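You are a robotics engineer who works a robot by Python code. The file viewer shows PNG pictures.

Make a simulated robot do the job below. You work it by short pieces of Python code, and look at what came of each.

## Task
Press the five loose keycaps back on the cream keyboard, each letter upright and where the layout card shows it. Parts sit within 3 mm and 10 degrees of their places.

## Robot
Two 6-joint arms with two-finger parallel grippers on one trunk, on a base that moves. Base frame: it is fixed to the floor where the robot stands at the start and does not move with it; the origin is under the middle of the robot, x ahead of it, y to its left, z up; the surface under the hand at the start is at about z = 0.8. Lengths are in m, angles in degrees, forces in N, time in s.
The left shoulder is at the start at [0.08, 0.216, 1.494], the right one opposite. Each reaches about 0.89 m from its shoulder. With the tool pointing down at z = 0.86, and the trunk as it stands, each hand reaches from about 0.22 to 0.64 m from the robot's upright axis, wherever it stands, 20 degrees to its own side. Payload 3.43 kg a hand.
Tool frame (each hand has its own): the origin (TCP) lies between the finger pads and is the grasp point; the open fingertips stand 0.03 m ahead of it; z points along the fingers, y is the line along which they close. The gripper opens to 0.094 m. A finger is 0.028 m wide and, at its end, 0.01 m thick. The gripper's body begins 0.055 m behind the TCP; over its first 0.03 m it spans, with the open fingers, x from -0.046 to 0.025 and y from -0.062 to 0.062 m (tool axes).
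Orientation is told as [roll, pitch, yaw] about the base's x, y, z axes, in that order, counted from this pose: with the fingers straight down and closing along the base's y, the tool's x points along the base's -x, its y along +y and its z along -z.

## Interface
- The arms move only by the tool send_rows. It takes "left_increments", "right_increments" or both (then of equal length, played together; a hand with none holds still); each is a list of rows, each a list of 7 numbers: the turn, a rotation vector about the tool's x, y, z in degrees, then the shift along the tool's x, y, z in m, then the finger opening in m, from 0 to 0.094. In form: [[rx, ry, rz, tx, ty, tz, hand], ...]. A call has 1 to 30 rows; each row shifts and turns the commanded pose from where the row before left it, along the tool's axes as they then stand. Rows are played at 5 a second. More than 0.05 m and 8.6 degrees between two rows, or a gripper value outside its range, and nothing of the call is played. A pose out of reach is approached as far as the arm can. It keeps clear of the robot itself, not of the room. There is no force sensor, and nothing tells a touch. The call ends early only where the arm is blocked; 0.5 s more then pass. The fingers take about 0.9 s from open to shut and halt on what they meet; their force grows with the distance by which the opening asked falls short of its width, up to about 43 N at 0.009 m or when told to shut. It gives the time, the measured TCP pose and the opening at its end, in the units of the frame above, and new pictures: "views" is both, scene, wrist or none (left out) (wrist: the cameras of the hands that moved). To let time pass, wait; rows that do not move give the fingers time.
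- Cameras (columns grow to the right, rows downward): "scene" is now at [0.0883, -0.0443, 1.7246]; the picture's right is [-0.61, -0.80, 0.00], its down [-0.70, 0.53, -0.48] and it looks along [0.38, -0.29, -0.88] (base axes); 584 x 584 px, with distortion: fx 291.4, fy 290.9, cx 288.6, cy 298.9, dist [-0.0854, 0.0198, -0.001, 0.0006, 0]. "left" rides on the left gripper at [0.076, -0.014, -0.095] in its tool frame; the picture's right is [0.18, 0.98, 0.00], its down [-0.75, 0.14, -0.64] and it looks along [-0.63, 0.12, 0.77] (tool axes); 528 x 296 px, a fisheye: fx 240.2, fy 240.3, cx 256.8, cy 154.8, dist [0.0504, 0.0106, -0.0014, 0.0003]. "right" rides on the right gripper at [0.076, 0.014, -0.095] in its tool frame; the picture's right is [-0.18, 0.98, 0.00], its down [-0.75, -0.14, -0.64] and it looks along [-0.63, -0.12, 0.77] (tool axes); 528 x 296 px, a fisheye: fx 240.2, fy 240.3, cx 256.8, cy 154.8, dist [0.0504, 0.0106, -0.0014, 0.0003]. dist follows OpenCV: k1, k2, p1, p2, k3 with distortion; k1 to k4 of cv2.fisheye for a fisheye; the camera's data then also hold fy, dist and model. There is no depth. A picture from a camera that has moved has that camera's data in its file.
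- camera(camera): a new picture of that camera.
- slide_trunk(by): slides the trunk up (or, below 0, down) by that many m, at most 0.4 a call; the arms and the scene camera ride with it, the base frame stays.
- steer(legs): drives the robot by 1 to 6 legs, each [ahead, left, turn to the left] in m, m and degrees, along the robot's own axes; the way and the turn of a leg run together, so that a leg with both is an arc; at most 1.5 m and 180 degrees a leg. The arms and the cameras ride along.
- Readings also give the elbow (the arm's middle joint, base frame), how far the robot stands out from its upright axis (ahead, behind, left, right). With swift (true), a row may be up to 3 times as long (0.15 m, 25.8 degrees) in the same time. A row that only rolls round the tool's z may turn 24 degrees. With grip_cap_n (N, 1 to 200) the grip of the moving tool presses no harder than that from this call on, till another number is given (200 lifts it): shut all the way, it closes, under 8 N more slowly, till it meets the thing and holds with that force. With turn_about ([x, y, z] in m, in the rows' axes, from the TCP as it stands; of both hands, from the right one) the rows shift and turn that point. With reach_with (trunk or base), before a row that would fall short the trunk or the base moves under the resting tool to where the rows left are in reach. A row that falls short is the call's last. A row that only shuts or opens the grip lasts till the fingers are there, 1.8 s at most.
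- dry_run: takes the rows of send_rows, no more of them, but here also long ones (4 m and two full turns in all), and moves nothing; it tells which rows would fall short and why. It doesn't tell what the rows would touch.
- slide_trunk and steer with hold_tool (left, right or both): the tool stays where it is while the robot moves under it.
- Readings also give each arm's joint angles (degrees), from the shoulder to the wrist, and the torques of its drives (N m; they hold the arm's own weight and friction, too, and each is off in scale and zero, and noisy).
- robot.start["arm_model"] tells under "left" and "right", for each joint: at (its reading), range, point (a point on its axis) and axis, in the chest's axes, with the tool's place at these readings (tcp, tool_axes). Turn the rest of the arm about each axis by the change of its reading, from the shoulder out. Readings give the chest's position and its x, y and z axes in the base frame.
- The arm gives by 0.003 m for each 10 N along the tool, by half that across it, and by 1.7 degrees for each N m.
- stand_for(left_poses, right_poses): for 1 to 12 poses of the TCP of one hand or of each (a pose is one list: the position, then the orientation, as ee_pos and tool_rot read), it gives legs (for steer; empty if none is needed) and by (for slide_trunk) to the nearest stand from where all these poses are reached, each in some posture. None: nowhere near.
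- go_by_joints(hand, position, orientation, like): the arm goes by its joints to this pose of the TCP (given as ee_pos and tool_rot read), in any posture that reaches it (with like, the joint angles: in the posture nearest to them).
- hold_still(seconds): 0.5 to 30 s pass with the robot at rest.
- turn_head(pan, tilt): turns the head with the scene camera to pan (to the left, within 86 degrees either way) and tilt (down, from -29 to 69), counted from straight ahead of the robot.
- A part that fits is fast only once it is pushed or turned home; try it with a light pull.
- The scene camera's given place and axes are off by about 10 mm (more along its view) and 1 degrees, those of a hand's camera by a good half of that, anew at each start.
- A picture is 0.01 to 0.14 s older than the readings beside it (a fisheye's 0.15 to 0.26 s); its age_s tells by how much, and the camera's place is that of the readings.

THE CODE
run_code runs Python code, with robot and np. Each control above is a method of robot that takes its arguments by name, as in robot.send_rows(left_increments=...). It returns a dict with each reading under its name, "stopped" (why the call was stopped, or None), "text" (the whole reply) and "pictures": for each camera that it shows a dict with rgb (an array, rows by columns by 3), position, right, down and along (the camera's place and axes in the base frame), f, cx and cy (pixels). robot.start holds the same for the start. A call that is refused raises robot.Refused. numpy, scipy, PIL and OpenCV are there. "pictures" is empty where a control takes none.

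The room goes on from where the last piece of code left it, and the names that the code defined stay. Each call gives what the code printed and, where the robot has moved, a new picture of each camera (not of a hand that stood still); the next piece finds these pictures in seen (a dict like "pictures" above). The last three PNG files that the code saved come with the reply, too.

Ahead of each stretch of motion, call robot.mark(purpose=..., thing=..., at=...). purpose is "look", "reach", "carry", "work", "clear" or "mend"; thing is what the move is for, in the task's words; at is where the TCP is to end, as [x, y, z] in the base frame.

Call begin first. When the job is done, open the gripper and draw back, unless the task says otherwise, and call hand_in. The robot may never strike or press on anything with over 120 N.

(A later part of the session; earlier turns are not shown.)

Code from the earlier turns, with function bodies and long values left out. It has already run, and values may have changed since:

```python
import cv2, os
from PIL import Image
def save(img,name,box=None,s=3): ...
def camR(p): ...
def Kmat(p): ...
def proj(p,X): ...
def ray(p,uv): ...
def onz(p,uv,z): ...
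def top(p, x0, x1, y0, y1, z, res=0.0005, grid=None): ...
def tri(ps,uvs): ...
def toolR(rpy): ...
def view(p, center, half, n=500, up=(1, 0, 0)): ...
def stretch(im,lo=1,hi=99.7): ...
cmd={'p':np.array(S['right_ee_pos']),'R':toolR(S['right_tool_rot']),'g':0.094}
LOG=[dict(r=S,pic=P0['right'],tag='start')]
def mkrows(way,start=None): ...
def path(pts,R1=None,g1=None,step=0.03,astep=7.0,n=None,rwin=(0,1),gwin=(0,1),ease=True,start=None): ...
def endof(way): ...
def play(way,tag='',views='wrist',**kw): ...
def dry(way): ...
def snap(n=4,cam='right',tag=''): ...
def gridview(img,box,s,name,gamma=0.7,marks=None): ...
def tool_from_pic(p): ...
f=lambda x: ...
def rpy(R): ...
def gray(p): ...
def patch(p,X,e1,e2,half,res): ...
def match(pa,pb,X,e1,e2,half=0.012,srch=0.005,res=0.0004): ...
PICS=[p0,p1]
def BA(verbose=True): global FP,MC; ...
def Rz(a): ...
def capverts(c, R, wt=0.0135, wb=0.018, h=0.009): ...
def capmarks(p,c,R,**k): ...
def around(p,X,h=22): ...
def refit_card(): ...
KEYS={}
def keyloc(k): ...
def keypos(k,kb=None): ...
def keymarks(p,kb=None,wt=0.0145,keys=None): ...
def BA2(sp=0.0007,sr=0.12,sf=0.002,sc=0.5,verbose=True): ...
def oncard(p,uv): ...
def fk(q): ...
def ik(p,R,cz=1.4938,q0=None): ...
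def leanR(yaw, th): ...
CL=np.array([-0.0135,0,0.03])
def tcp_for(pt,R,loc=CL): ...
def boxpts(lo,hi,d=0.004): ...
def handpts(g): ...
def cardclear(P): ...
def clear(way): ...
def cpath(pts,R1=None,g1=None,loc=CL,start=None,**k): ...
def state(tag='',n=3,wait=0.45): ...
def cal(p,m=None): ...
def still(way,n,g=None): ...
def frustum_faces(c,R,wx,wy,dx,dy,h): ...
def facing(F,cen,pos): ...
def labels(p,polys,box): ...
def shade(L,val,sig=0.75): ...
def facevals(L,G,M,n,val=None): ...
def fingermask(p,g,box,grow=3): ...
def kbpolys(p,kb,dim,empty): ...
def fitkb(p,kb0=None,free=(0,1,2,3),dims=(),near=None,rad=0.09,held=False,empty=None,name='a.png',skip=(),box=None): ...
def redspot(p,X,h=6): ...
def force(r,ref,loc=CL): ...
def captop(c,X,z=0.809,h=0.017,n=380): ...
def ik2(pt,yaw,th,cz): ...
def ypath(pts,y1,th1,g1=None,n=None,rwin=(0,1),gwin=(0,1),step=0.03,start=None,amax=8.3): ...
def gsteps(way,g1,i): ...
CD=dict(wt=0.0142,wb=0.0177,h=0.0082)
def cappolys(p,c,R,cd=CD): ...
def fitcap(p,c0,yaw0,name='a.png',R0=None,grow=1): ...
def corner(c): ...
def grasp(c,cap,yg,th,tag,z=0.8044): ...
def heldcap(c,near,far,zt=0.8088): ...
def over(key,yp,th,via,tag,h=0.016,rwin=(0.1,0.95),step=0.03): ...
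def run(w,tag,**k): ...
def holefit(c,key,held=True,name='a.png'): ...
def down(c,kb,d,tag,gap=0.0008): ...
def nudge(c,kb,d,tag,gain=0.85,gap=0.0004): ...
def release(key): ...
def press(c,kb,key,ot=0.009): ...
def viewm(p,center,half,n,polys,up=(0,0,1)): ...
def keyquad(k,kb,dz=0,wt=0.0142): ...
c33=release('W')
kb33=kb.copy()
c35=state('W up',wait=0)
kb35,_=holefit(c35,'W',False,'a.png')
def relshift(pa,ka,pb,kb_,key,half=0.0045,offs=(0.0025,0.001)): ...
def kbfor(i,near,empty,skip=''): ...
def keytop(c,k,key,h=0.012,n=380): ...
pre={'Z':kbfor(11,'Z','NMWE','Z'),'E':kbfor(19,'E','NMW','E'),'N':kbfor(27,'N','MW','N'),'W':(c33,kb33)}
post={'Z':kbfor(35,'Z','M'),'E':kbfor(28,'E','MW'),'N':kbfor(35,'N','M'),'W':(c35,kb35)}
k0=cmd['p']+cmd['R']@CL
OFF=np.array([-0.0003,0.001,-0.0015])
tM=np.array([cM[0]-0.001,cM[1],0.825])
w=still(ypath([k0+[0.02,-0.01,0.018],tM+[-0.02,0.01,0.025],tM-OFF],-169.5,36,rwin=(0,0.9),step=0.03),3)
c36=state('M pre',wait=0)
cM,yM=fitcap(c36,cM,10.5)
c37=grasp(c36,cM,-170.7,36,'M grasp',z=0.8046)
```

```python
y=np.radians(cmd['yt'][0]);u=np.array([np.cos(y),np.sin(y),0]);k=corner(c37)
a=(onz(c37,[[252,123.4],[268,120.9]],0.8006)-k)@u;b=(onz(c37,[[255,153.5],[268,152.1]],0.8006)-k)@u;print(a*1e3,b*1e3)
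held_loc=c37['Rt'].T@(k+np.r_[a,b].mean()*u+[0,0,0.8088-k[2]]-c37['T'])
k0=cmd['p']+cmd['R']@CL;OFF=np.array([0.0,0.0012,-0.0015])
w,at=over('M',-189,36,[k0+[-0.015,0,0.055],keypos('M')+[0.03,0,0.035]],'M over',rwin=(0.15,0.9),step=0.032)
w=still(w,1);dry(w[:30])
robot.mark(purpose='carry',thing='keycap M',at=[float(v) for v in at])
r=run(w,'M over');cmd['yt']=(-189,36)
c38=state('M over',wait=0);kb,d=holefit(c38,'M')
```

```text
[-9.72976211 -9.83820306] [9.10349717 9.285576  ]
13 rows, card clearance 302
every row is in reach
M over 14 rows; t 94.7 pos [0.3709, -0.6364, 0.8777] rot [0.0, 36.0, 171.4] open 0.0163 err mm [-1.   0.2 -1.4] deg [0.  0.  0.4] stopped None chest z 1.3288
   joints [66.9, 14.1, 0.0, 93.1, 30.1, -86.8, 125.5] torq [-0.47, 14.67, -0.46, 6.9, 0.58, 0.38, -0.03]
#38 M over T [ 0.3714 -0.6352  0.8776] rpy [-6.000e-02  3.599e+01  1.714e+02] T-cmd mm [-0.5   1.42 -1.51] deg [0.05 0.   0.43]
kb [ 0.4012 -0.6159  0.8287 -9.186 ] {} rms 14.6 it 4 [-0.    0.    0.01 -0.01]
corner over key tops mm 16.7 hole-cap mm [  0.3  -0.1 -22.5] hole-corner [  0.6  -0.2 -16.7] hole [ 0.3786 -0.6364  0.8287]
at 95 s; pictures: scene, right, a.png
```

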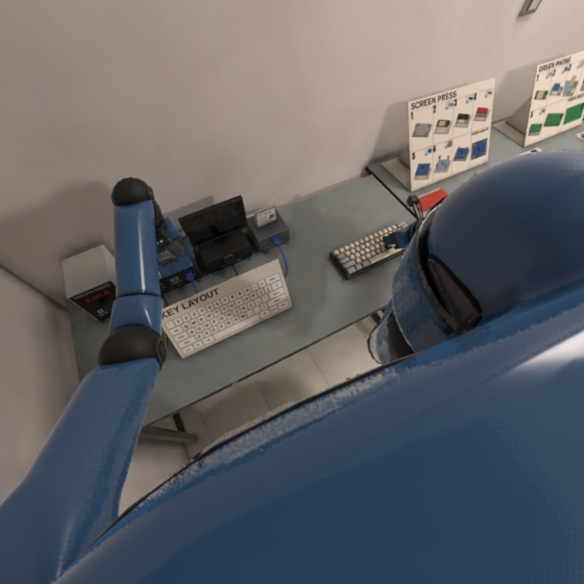

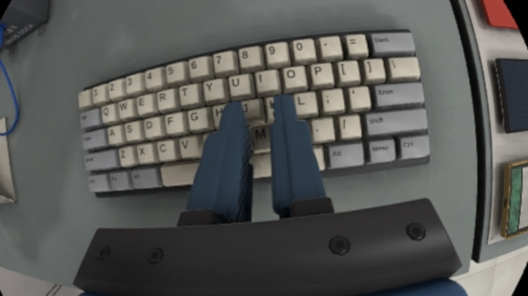

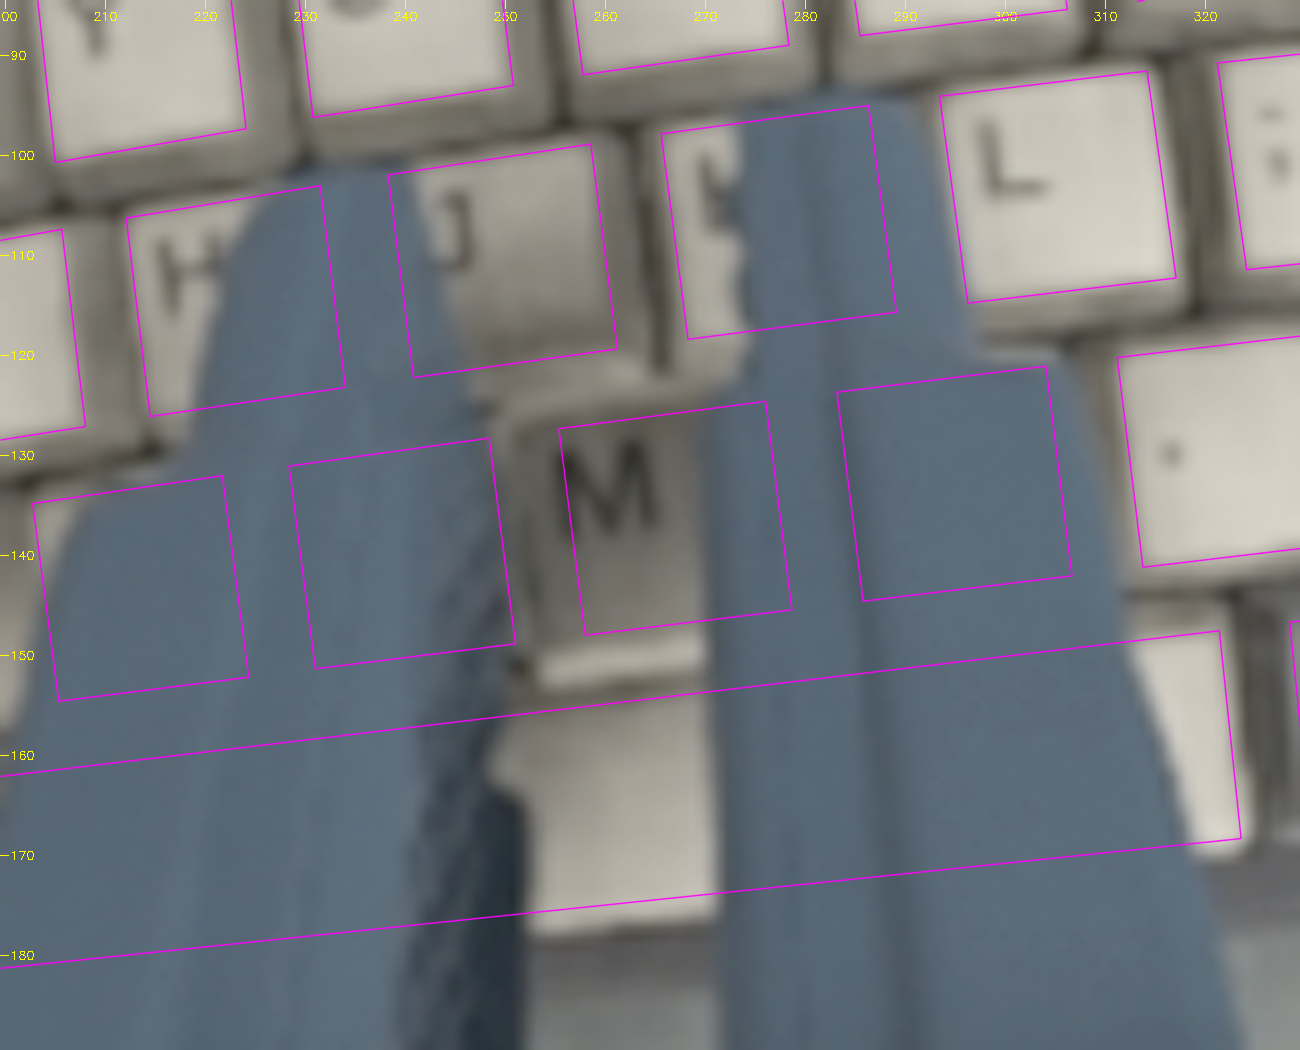

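```python
c39=down(c38,kb,d*[0.7,0.7,1],'M down',gap=0.0004);kb,d=holefit(c39,'M')
if np.abs(d[:2]).max()<0.0008 and corner(c39)[2]-kb[2]<0.0011:
    c40=release('M');kb,d=holefit(c40,'M',False,'b.png')
```

```text
M down 7 rows; t 96.1 pos [0.3724, -0.6364, 0.862] rot [0.2, 36.0, 171.5] open 0.0163 err mm [ 0.3  0.3 -0.8] deg [-0.16  0.02  0.38] stopped None chest z 1.3285
   joints [66.7, 13.7, 0.0, 90.7, 30.1, -84.1, 124.1] torq [-0.91, 11.49, -0.42, 5.95, 0.41, -0.04, 0.07]
#39 M down T [ 0.3728 -0.6366  0.8617] rpy [  0.22  36.05 171.54] T-cmd mm [ 0.72  0.16 -1.09] deg [-0.18 -0.03  0.41]
kb [ 0.4016 -0.6166  0.8286 -9.1487] {} rms 15.5 it 4 [ 0.01 -0.01 -0.01 -0.01]
corner over key tops mm 0.9 hole-cap mm [-0.7  0.6 -6.7] hole-corner [-0.5  0.6 -0.9] hole [ 0.379  -0.6371  0.8286]
M release 6 rows; t 97.9 pos [0.373, -0.6366, 0.8732] rot [0.3, 36.0, 171.6] open 0.0219 err mm [ 0.9  0.1 -0.6] deg [-0.24  0.04  0.42] stopped None chest z 1.3285
   joints [66.6, 13.8, 0.0, 92.3, 30.0, -85.5, 125.1] torq [-0.27, 14.44, -0.45, 6.96, 0.62, 0.32, 0.01]
#40 M release T [ 0.3733 -0.6357  0.8721] rpy [  0.34  36.   171.59] T-cmd mm [ 1.25  1.   -1.65] deg [-0.28  0.04  0.39]
kb [ 0.4015 -0.6168  0.8297 -9.1643] {} rms 14.8 it 5 [ 0.01 -0.   -0.   -0.01]
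corner over key tops mm 10.2 hole-cap mm [ -1.3  -0.4 -16.1] hole-corner [ -1.   -0.4 -10.2] hole [ 0.3789 -0.6373  0.8297]
at 98 s; pictures: scene, right, a.png, b.png
```

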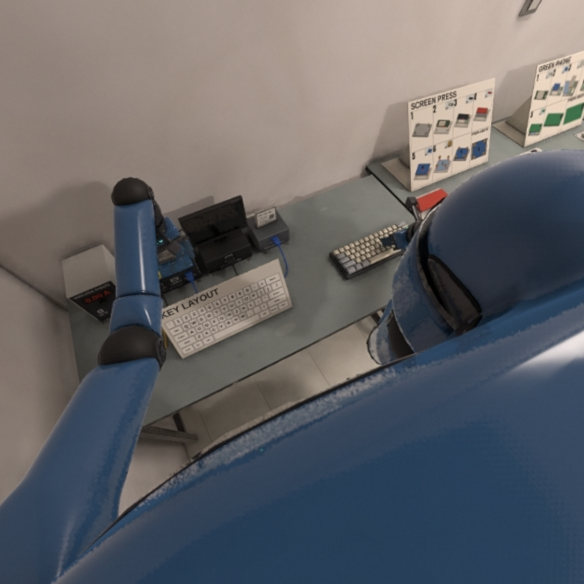

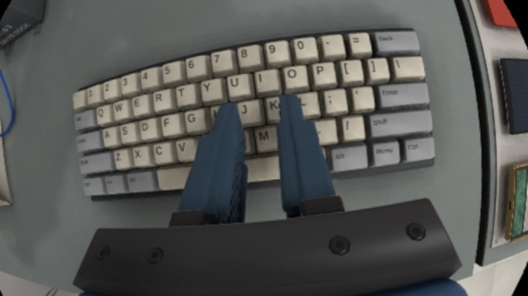

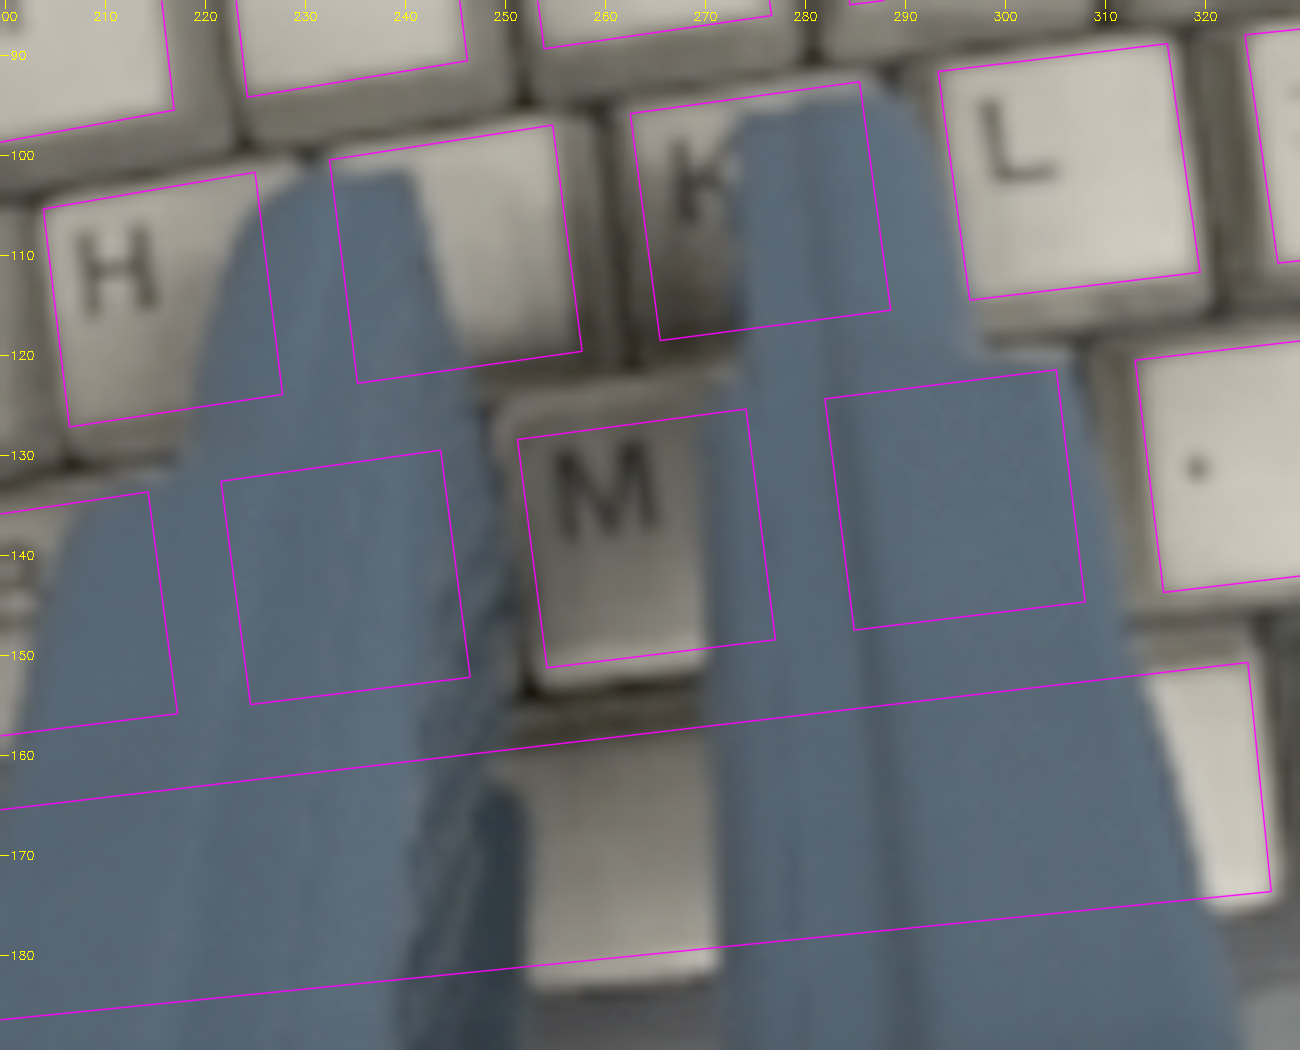

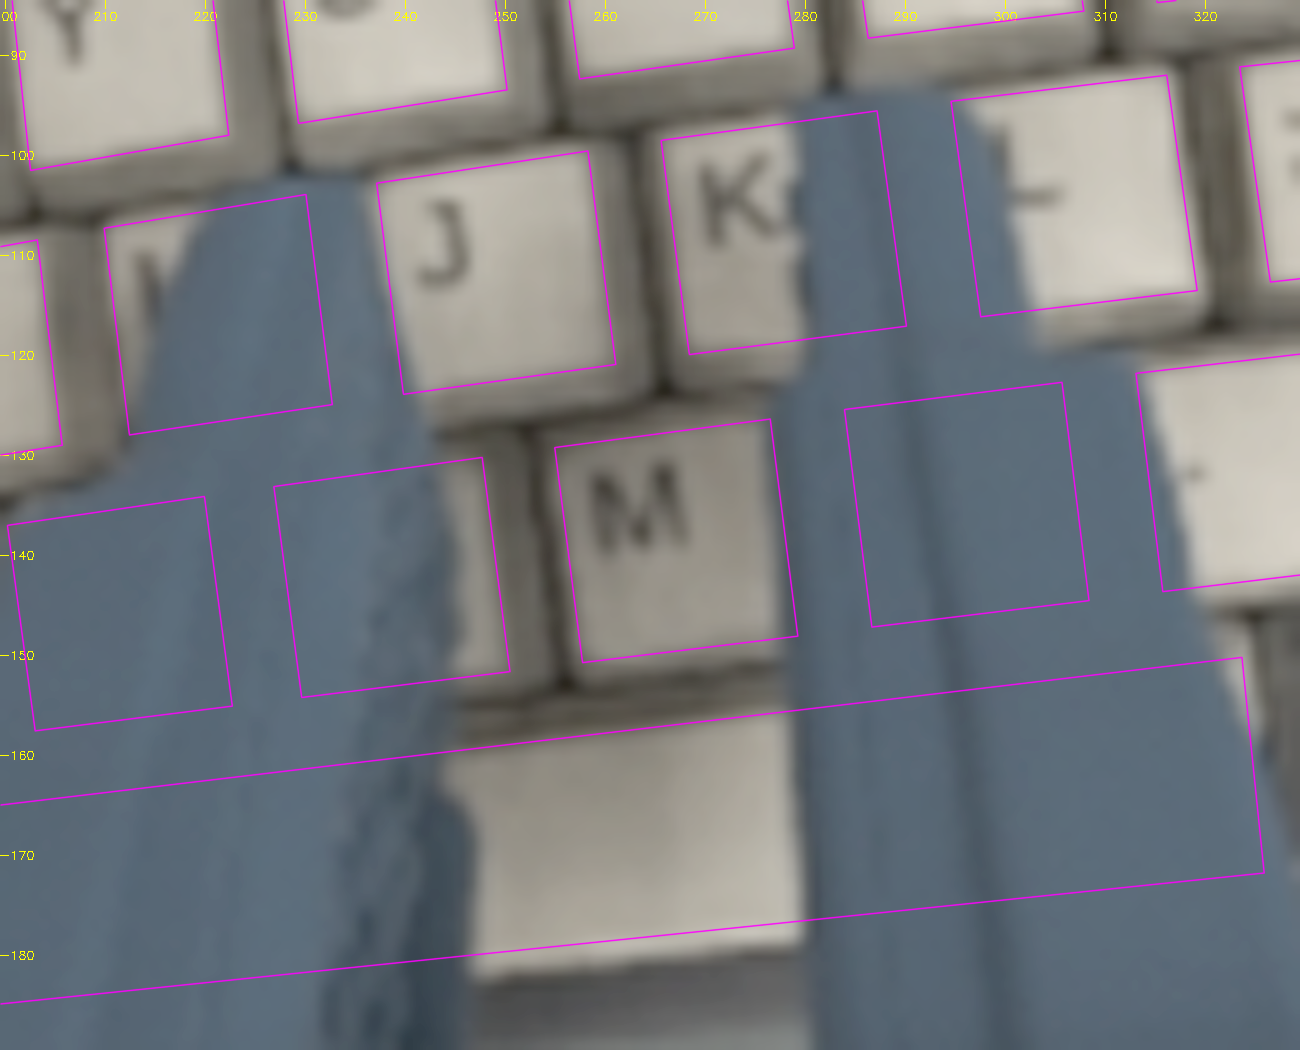

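```python
ref=LOG[-1]['r']['right_joint torques'];pose40=dict(cmd);kb40=kb.copy()
c41=press(c40,kb,'M',ot=0.003)
for dz in(0.009,0.009):
    r=play(still(cpath([cmd['p']+cmd['R']@CL+[0.0003,0,-dz]],n=3),2),'M press+');print('force',force(r,ref))
    c=state('M press+',wait=0);_=holefit(c,'M',False,None)
```

```text
M press 9 rows; t 101.1 pos [0.3703, -0.6364, 0.8627] rot [0.4, 36.2, 171.6] open 0.0 err mm [-1.4  0.9  2.1] deg [-0.35 -0.15  0.36] stopped None chest z 1.3285
   joints [66.8, 13.7, 0.0, 90.6, 30.2, -84.0, 123.9] torq [-0.03, 11.19, -0.43, 5.02, -0.09, 0.12, 0.02]
force [ 0.  -0.9 -5.9]
#41 M press T [ 0.3714 -0.635   0.862 ] rpy [  0.43  36.17 171.63] T-cmd mm [-0.32  2.29  1.46] deg [-0.37 -0.11  0.38]
kb [ 0.4006 -0.6154  0.8292 -9.1762] {} rms 15.6 it 6 [-0.01  0.    0.01 -0.01]
corner over key tops mm 0.7 hole-cap mm [-0.3  0.3 -6.5] hole-corner [-0.1  0.3 -0.7] hole [ 0.378  -0.6359  0.8292]
M press+ 5 rows; t 102.2 pos [0.37, -0.6362, 0.8624] rot [0.8, 36.9, 171.8] open 0.0 err mm [-2.   1.1 10.8] deg [-0.77 -0.79  0.32] stopped None chest z 1.3281
   joints [67.0, 13.6, 0.0, 90.1, 30.7, -83.1, 123.3] torq [0.71, 3.15, -0.51, -0.07, -1.83, -0.78, 0.0]
force [ -1.1  -1.6 -19.7]
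#42 M press+ T [ 0.371  -0.6348  0.8623] rpy [  0.8   36.82 171.89] T-cmd mm [-0.93  2.46 10.7 ] deg [-0.76 -0.72  0.42]
kb [ 0.4007 -0.6154  0.8299 -9.1891] {} rms 14.5 it 6 [-0.    0.    0.   -0.01]
corner over key tops mm 0.3 hole-cap mm [-0.2  0.3 -6.2] hole-corner [-0.   0.3 -0.3] hole [ 0.3781 -0.6359  0.8299]
M press+ 5 rows; t 103.3 pos [0.3705, -0.6376, 0.8607] rot [1.0, 37.3, 172.0] open 0.0 err mm [-1.8 -0.3 18.1] deg [-0.99 -1.17  0.4 ] stopped None chest z 1.3281
   joints [67.1, 13.7, 0.0, 89.4, 31.1, -82.4, 122.7] torq [0.88, -2.53, -0.45, -4.82, -3.4, -1.03, -0.03]
force [  0.5  -4.6 -33.6]
#43 M press+ T [ 0.3711 -0.636   0.861 ] rpy [  1.    37.34 172.09] T-cmd mm [-1.19  1.29 18.46] deg [-0.99 -1.21  0.49]
kb [ 0.401  -0.6166  0.8288 -9.1506] {} rms 15.2 it 4 [-0.   -0.01  0.   -0.01]
corner over key tops mm 0.2 hole-cap mm [-0.1  0.4 -6.1] hole-corner [ 0.   0.4 -0.2] hole [ 0.3784 -0.6371  0.8288]
at 103 s; pictures: scene, right, left
```

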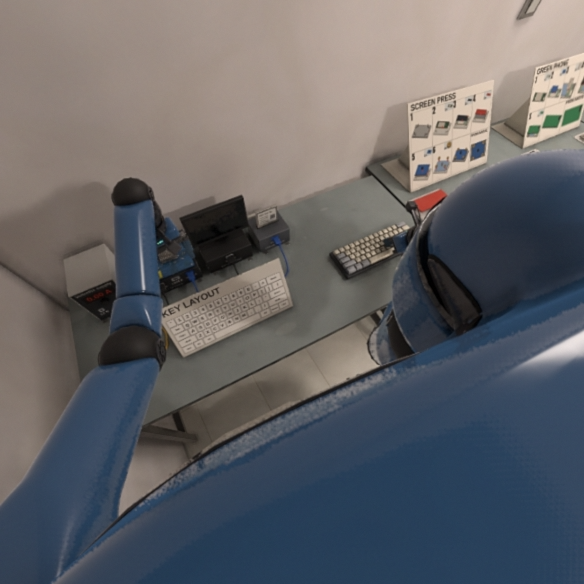

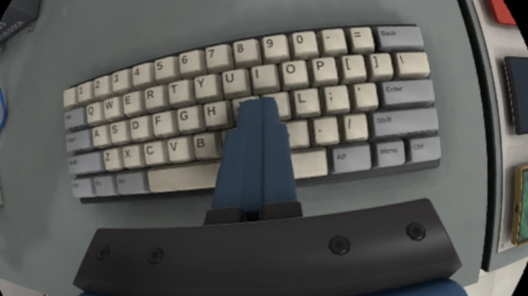

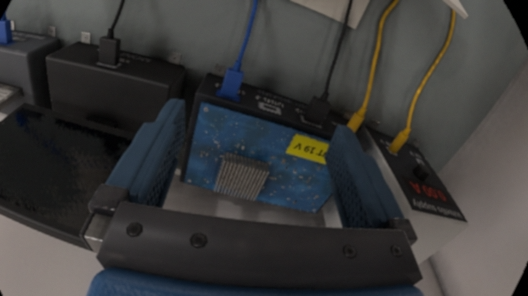

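```python
EMPTY=set()
k0=cmd['p']+cmd['R']@CL
w=ypath([k0+[0,0,0.06],[0.325,-0.585,0.93]],-189,36,step=0.028)
w=still(gsteps(w,0.094,3),4);dry(w)
robot.mark(purpose='clear',thing='keycap M',at=[float(v) for v in w[-1][0]])
r=run(w,'clear',views='both')
c44=state('final',wait=0,n=5)
kbF,_=fitkb(c44,name=None)
im=top(c44,0.335,0.475,-0.775,-0.46,kbF[2],0.0002)
Image.fromarray(stretch(im)).save('a.png')
im2=im.copy()
for k in KEYS:
    Q=keyquad(k,kbF);q=np.c_[(-0.46-Q[:,1])/0.0002,(0.475-Q[:,0])/0.0002]
    cv2.polylines(im2,[(q*16).round().astype(np.int32)],True,(0,255,0) if k in('Z','E','N','W','M') else (255,0,255),1,cv2.LINE_AA,4)
Image.fromarray(im2).save('b.png')
sc=snap(4,'scene');Image.fromarray(stretch(view(sc,[0.47,-0.10,0.86],(0.23,0.11),1500))).save('c.png')
```

```text
every row is in reach
clear 11 rows; t 105.6 pos [0.3178, -0.584, 0.9622] rot [0.2, 36.3, 171.2] open 0.0942 err mm [-0.6 -0.  -0. ] deg [-0.21 -0.27  0.08] stopped None chest z 1.3272
   joints [71.2, 8.1, 0.0, 117.0, 32.6, -103.8, 131.6] torq [-0.21, 11.93, -0.45, 6.3, 0.52, 0.39, 0.0]
#44 final T [ 0.3189 -0.583   0.9622] rpy [  0.27  36.23 171.28] T-cmd mm [ 0.49  0.93 -0.01] deg [-0.25 -0.19  0.12]
kb [ 0.4017 -0.6162  0.8297 -9.0531] {} rms 14.7 it 3 [ 0.01 -0.01 -0.01 -0.  ]
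at 106 s; pictures: scene, right, left, a.png, b.png, c.png
```

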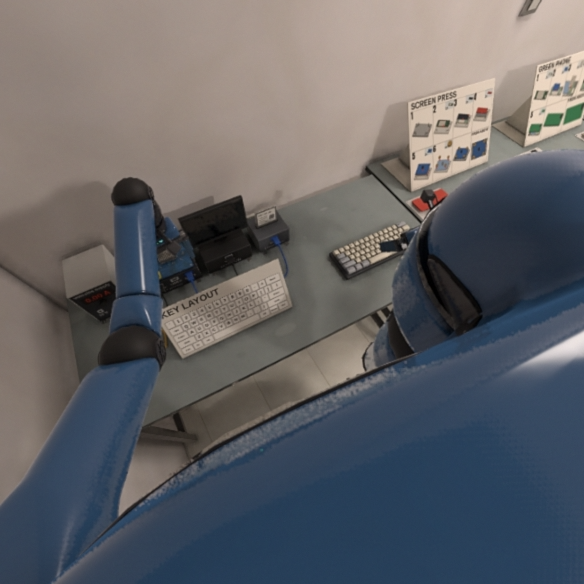

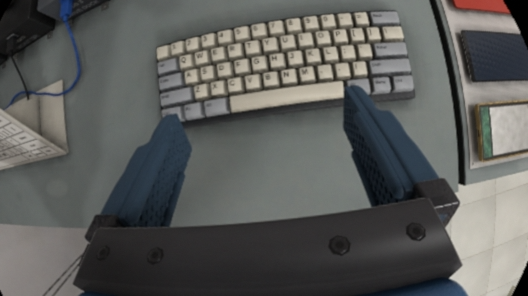

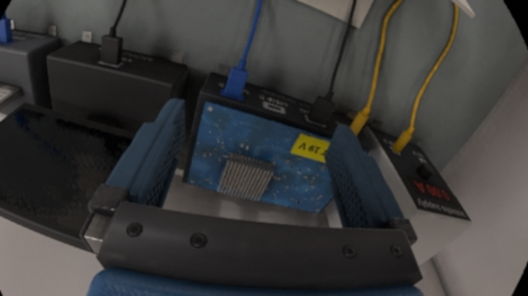

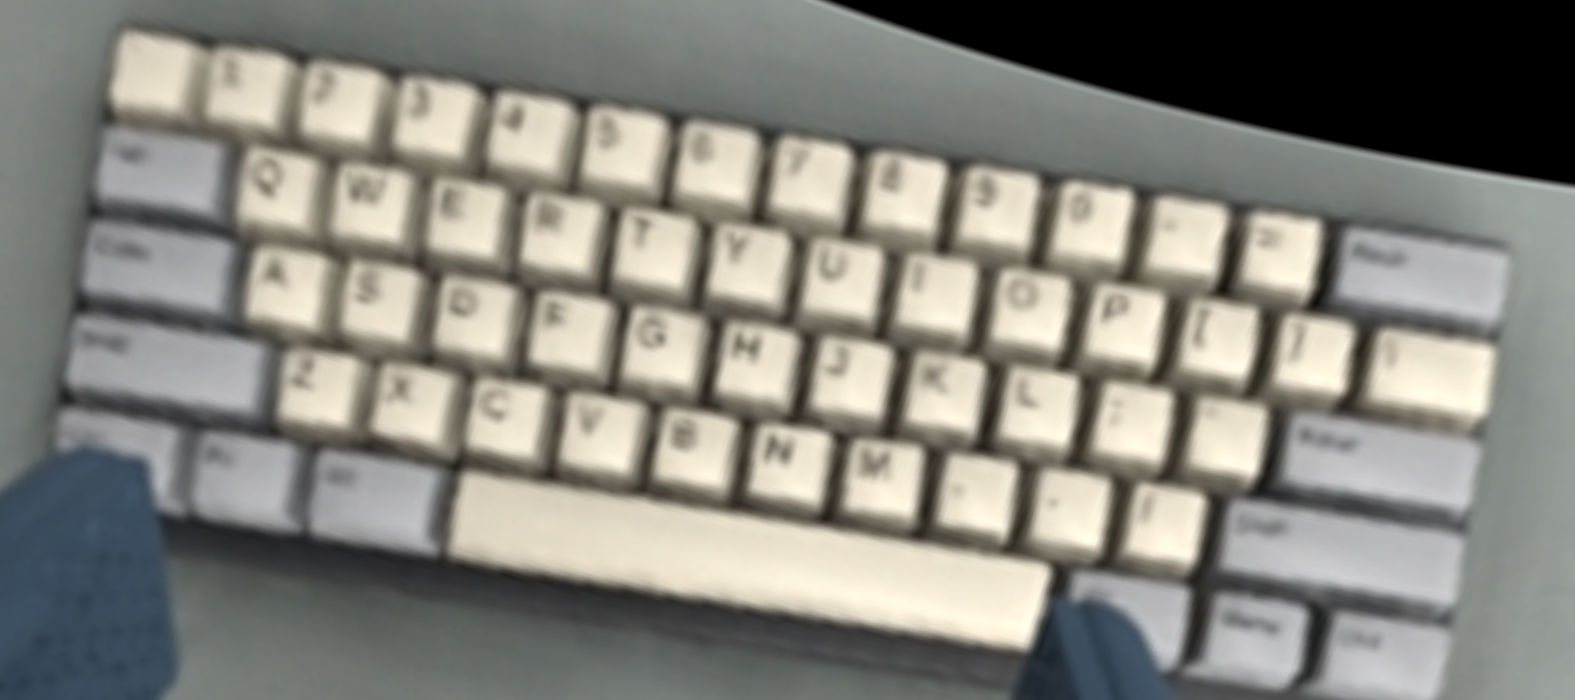

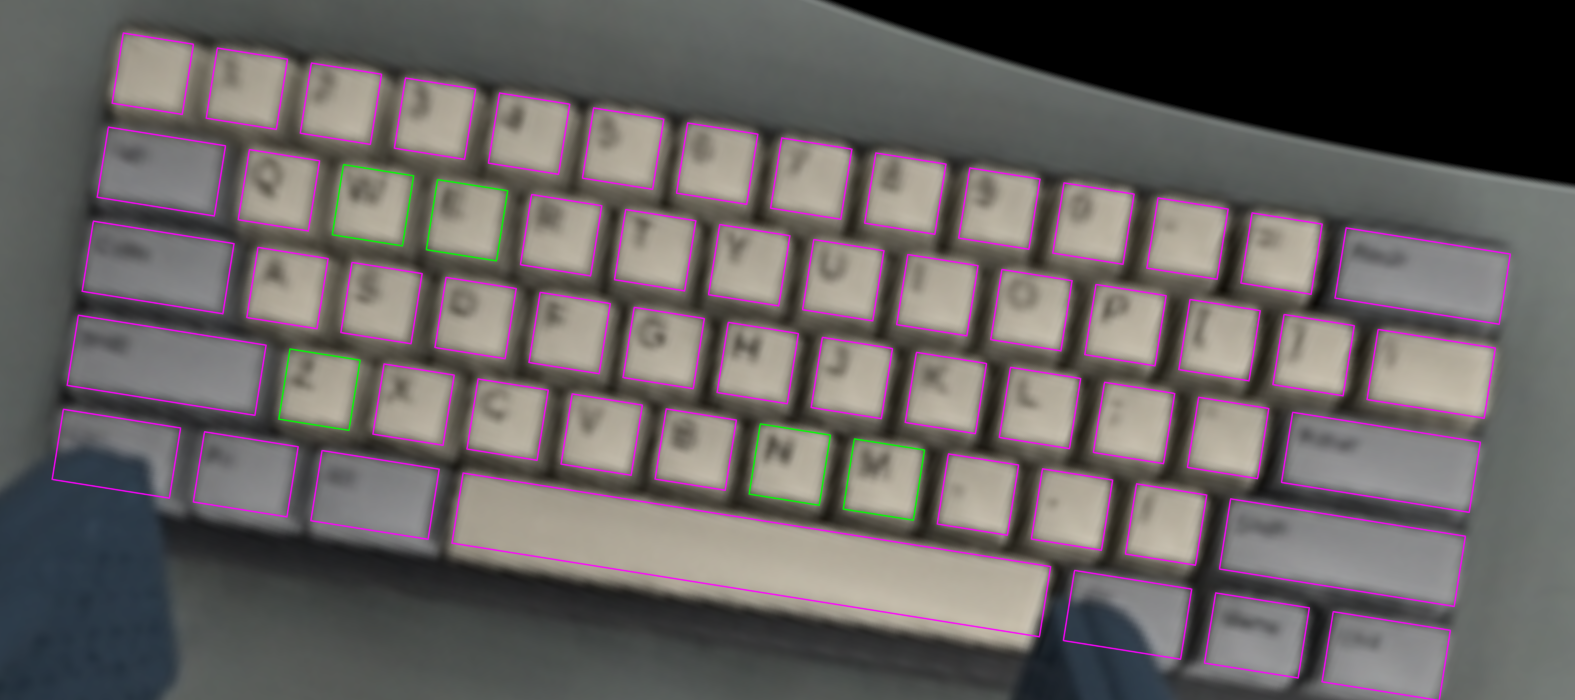

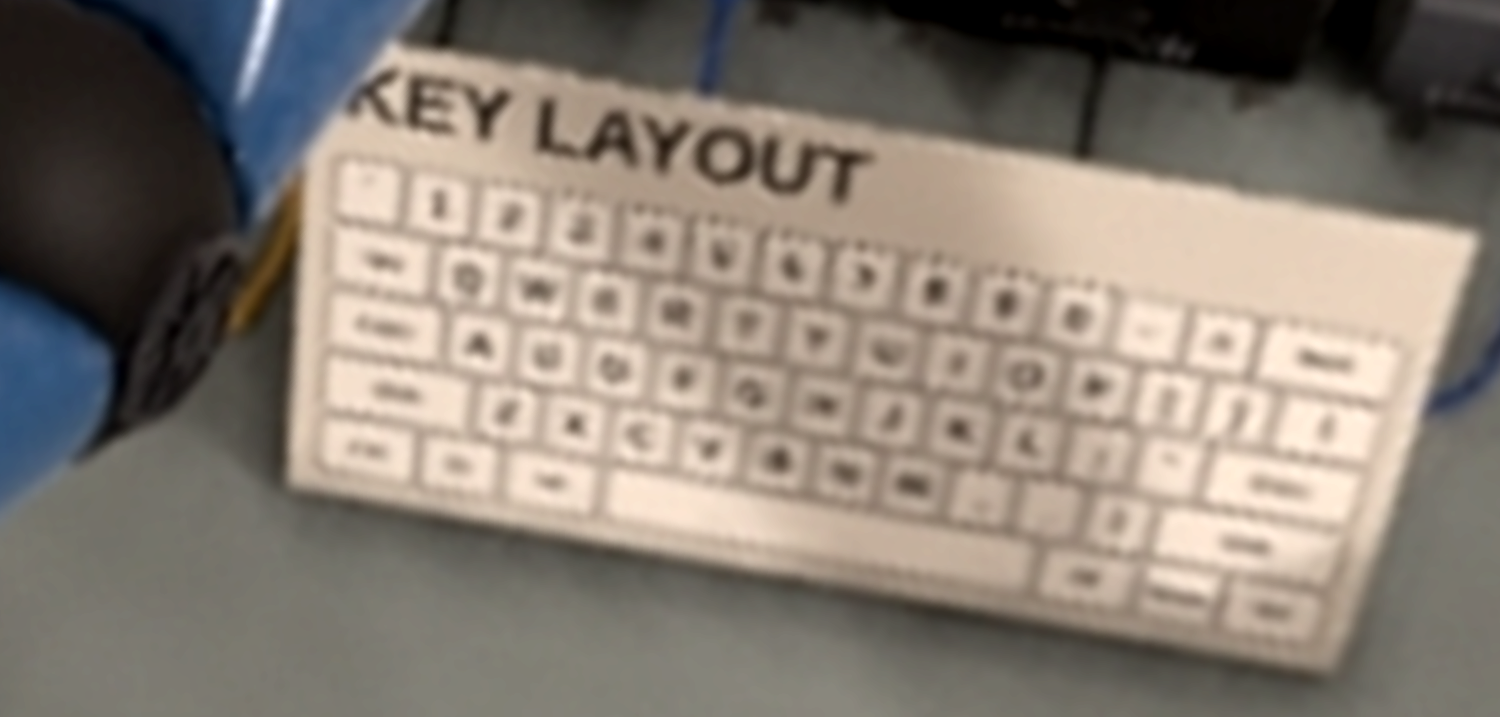

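Request:
hand_in()

```text
Handed in.
```

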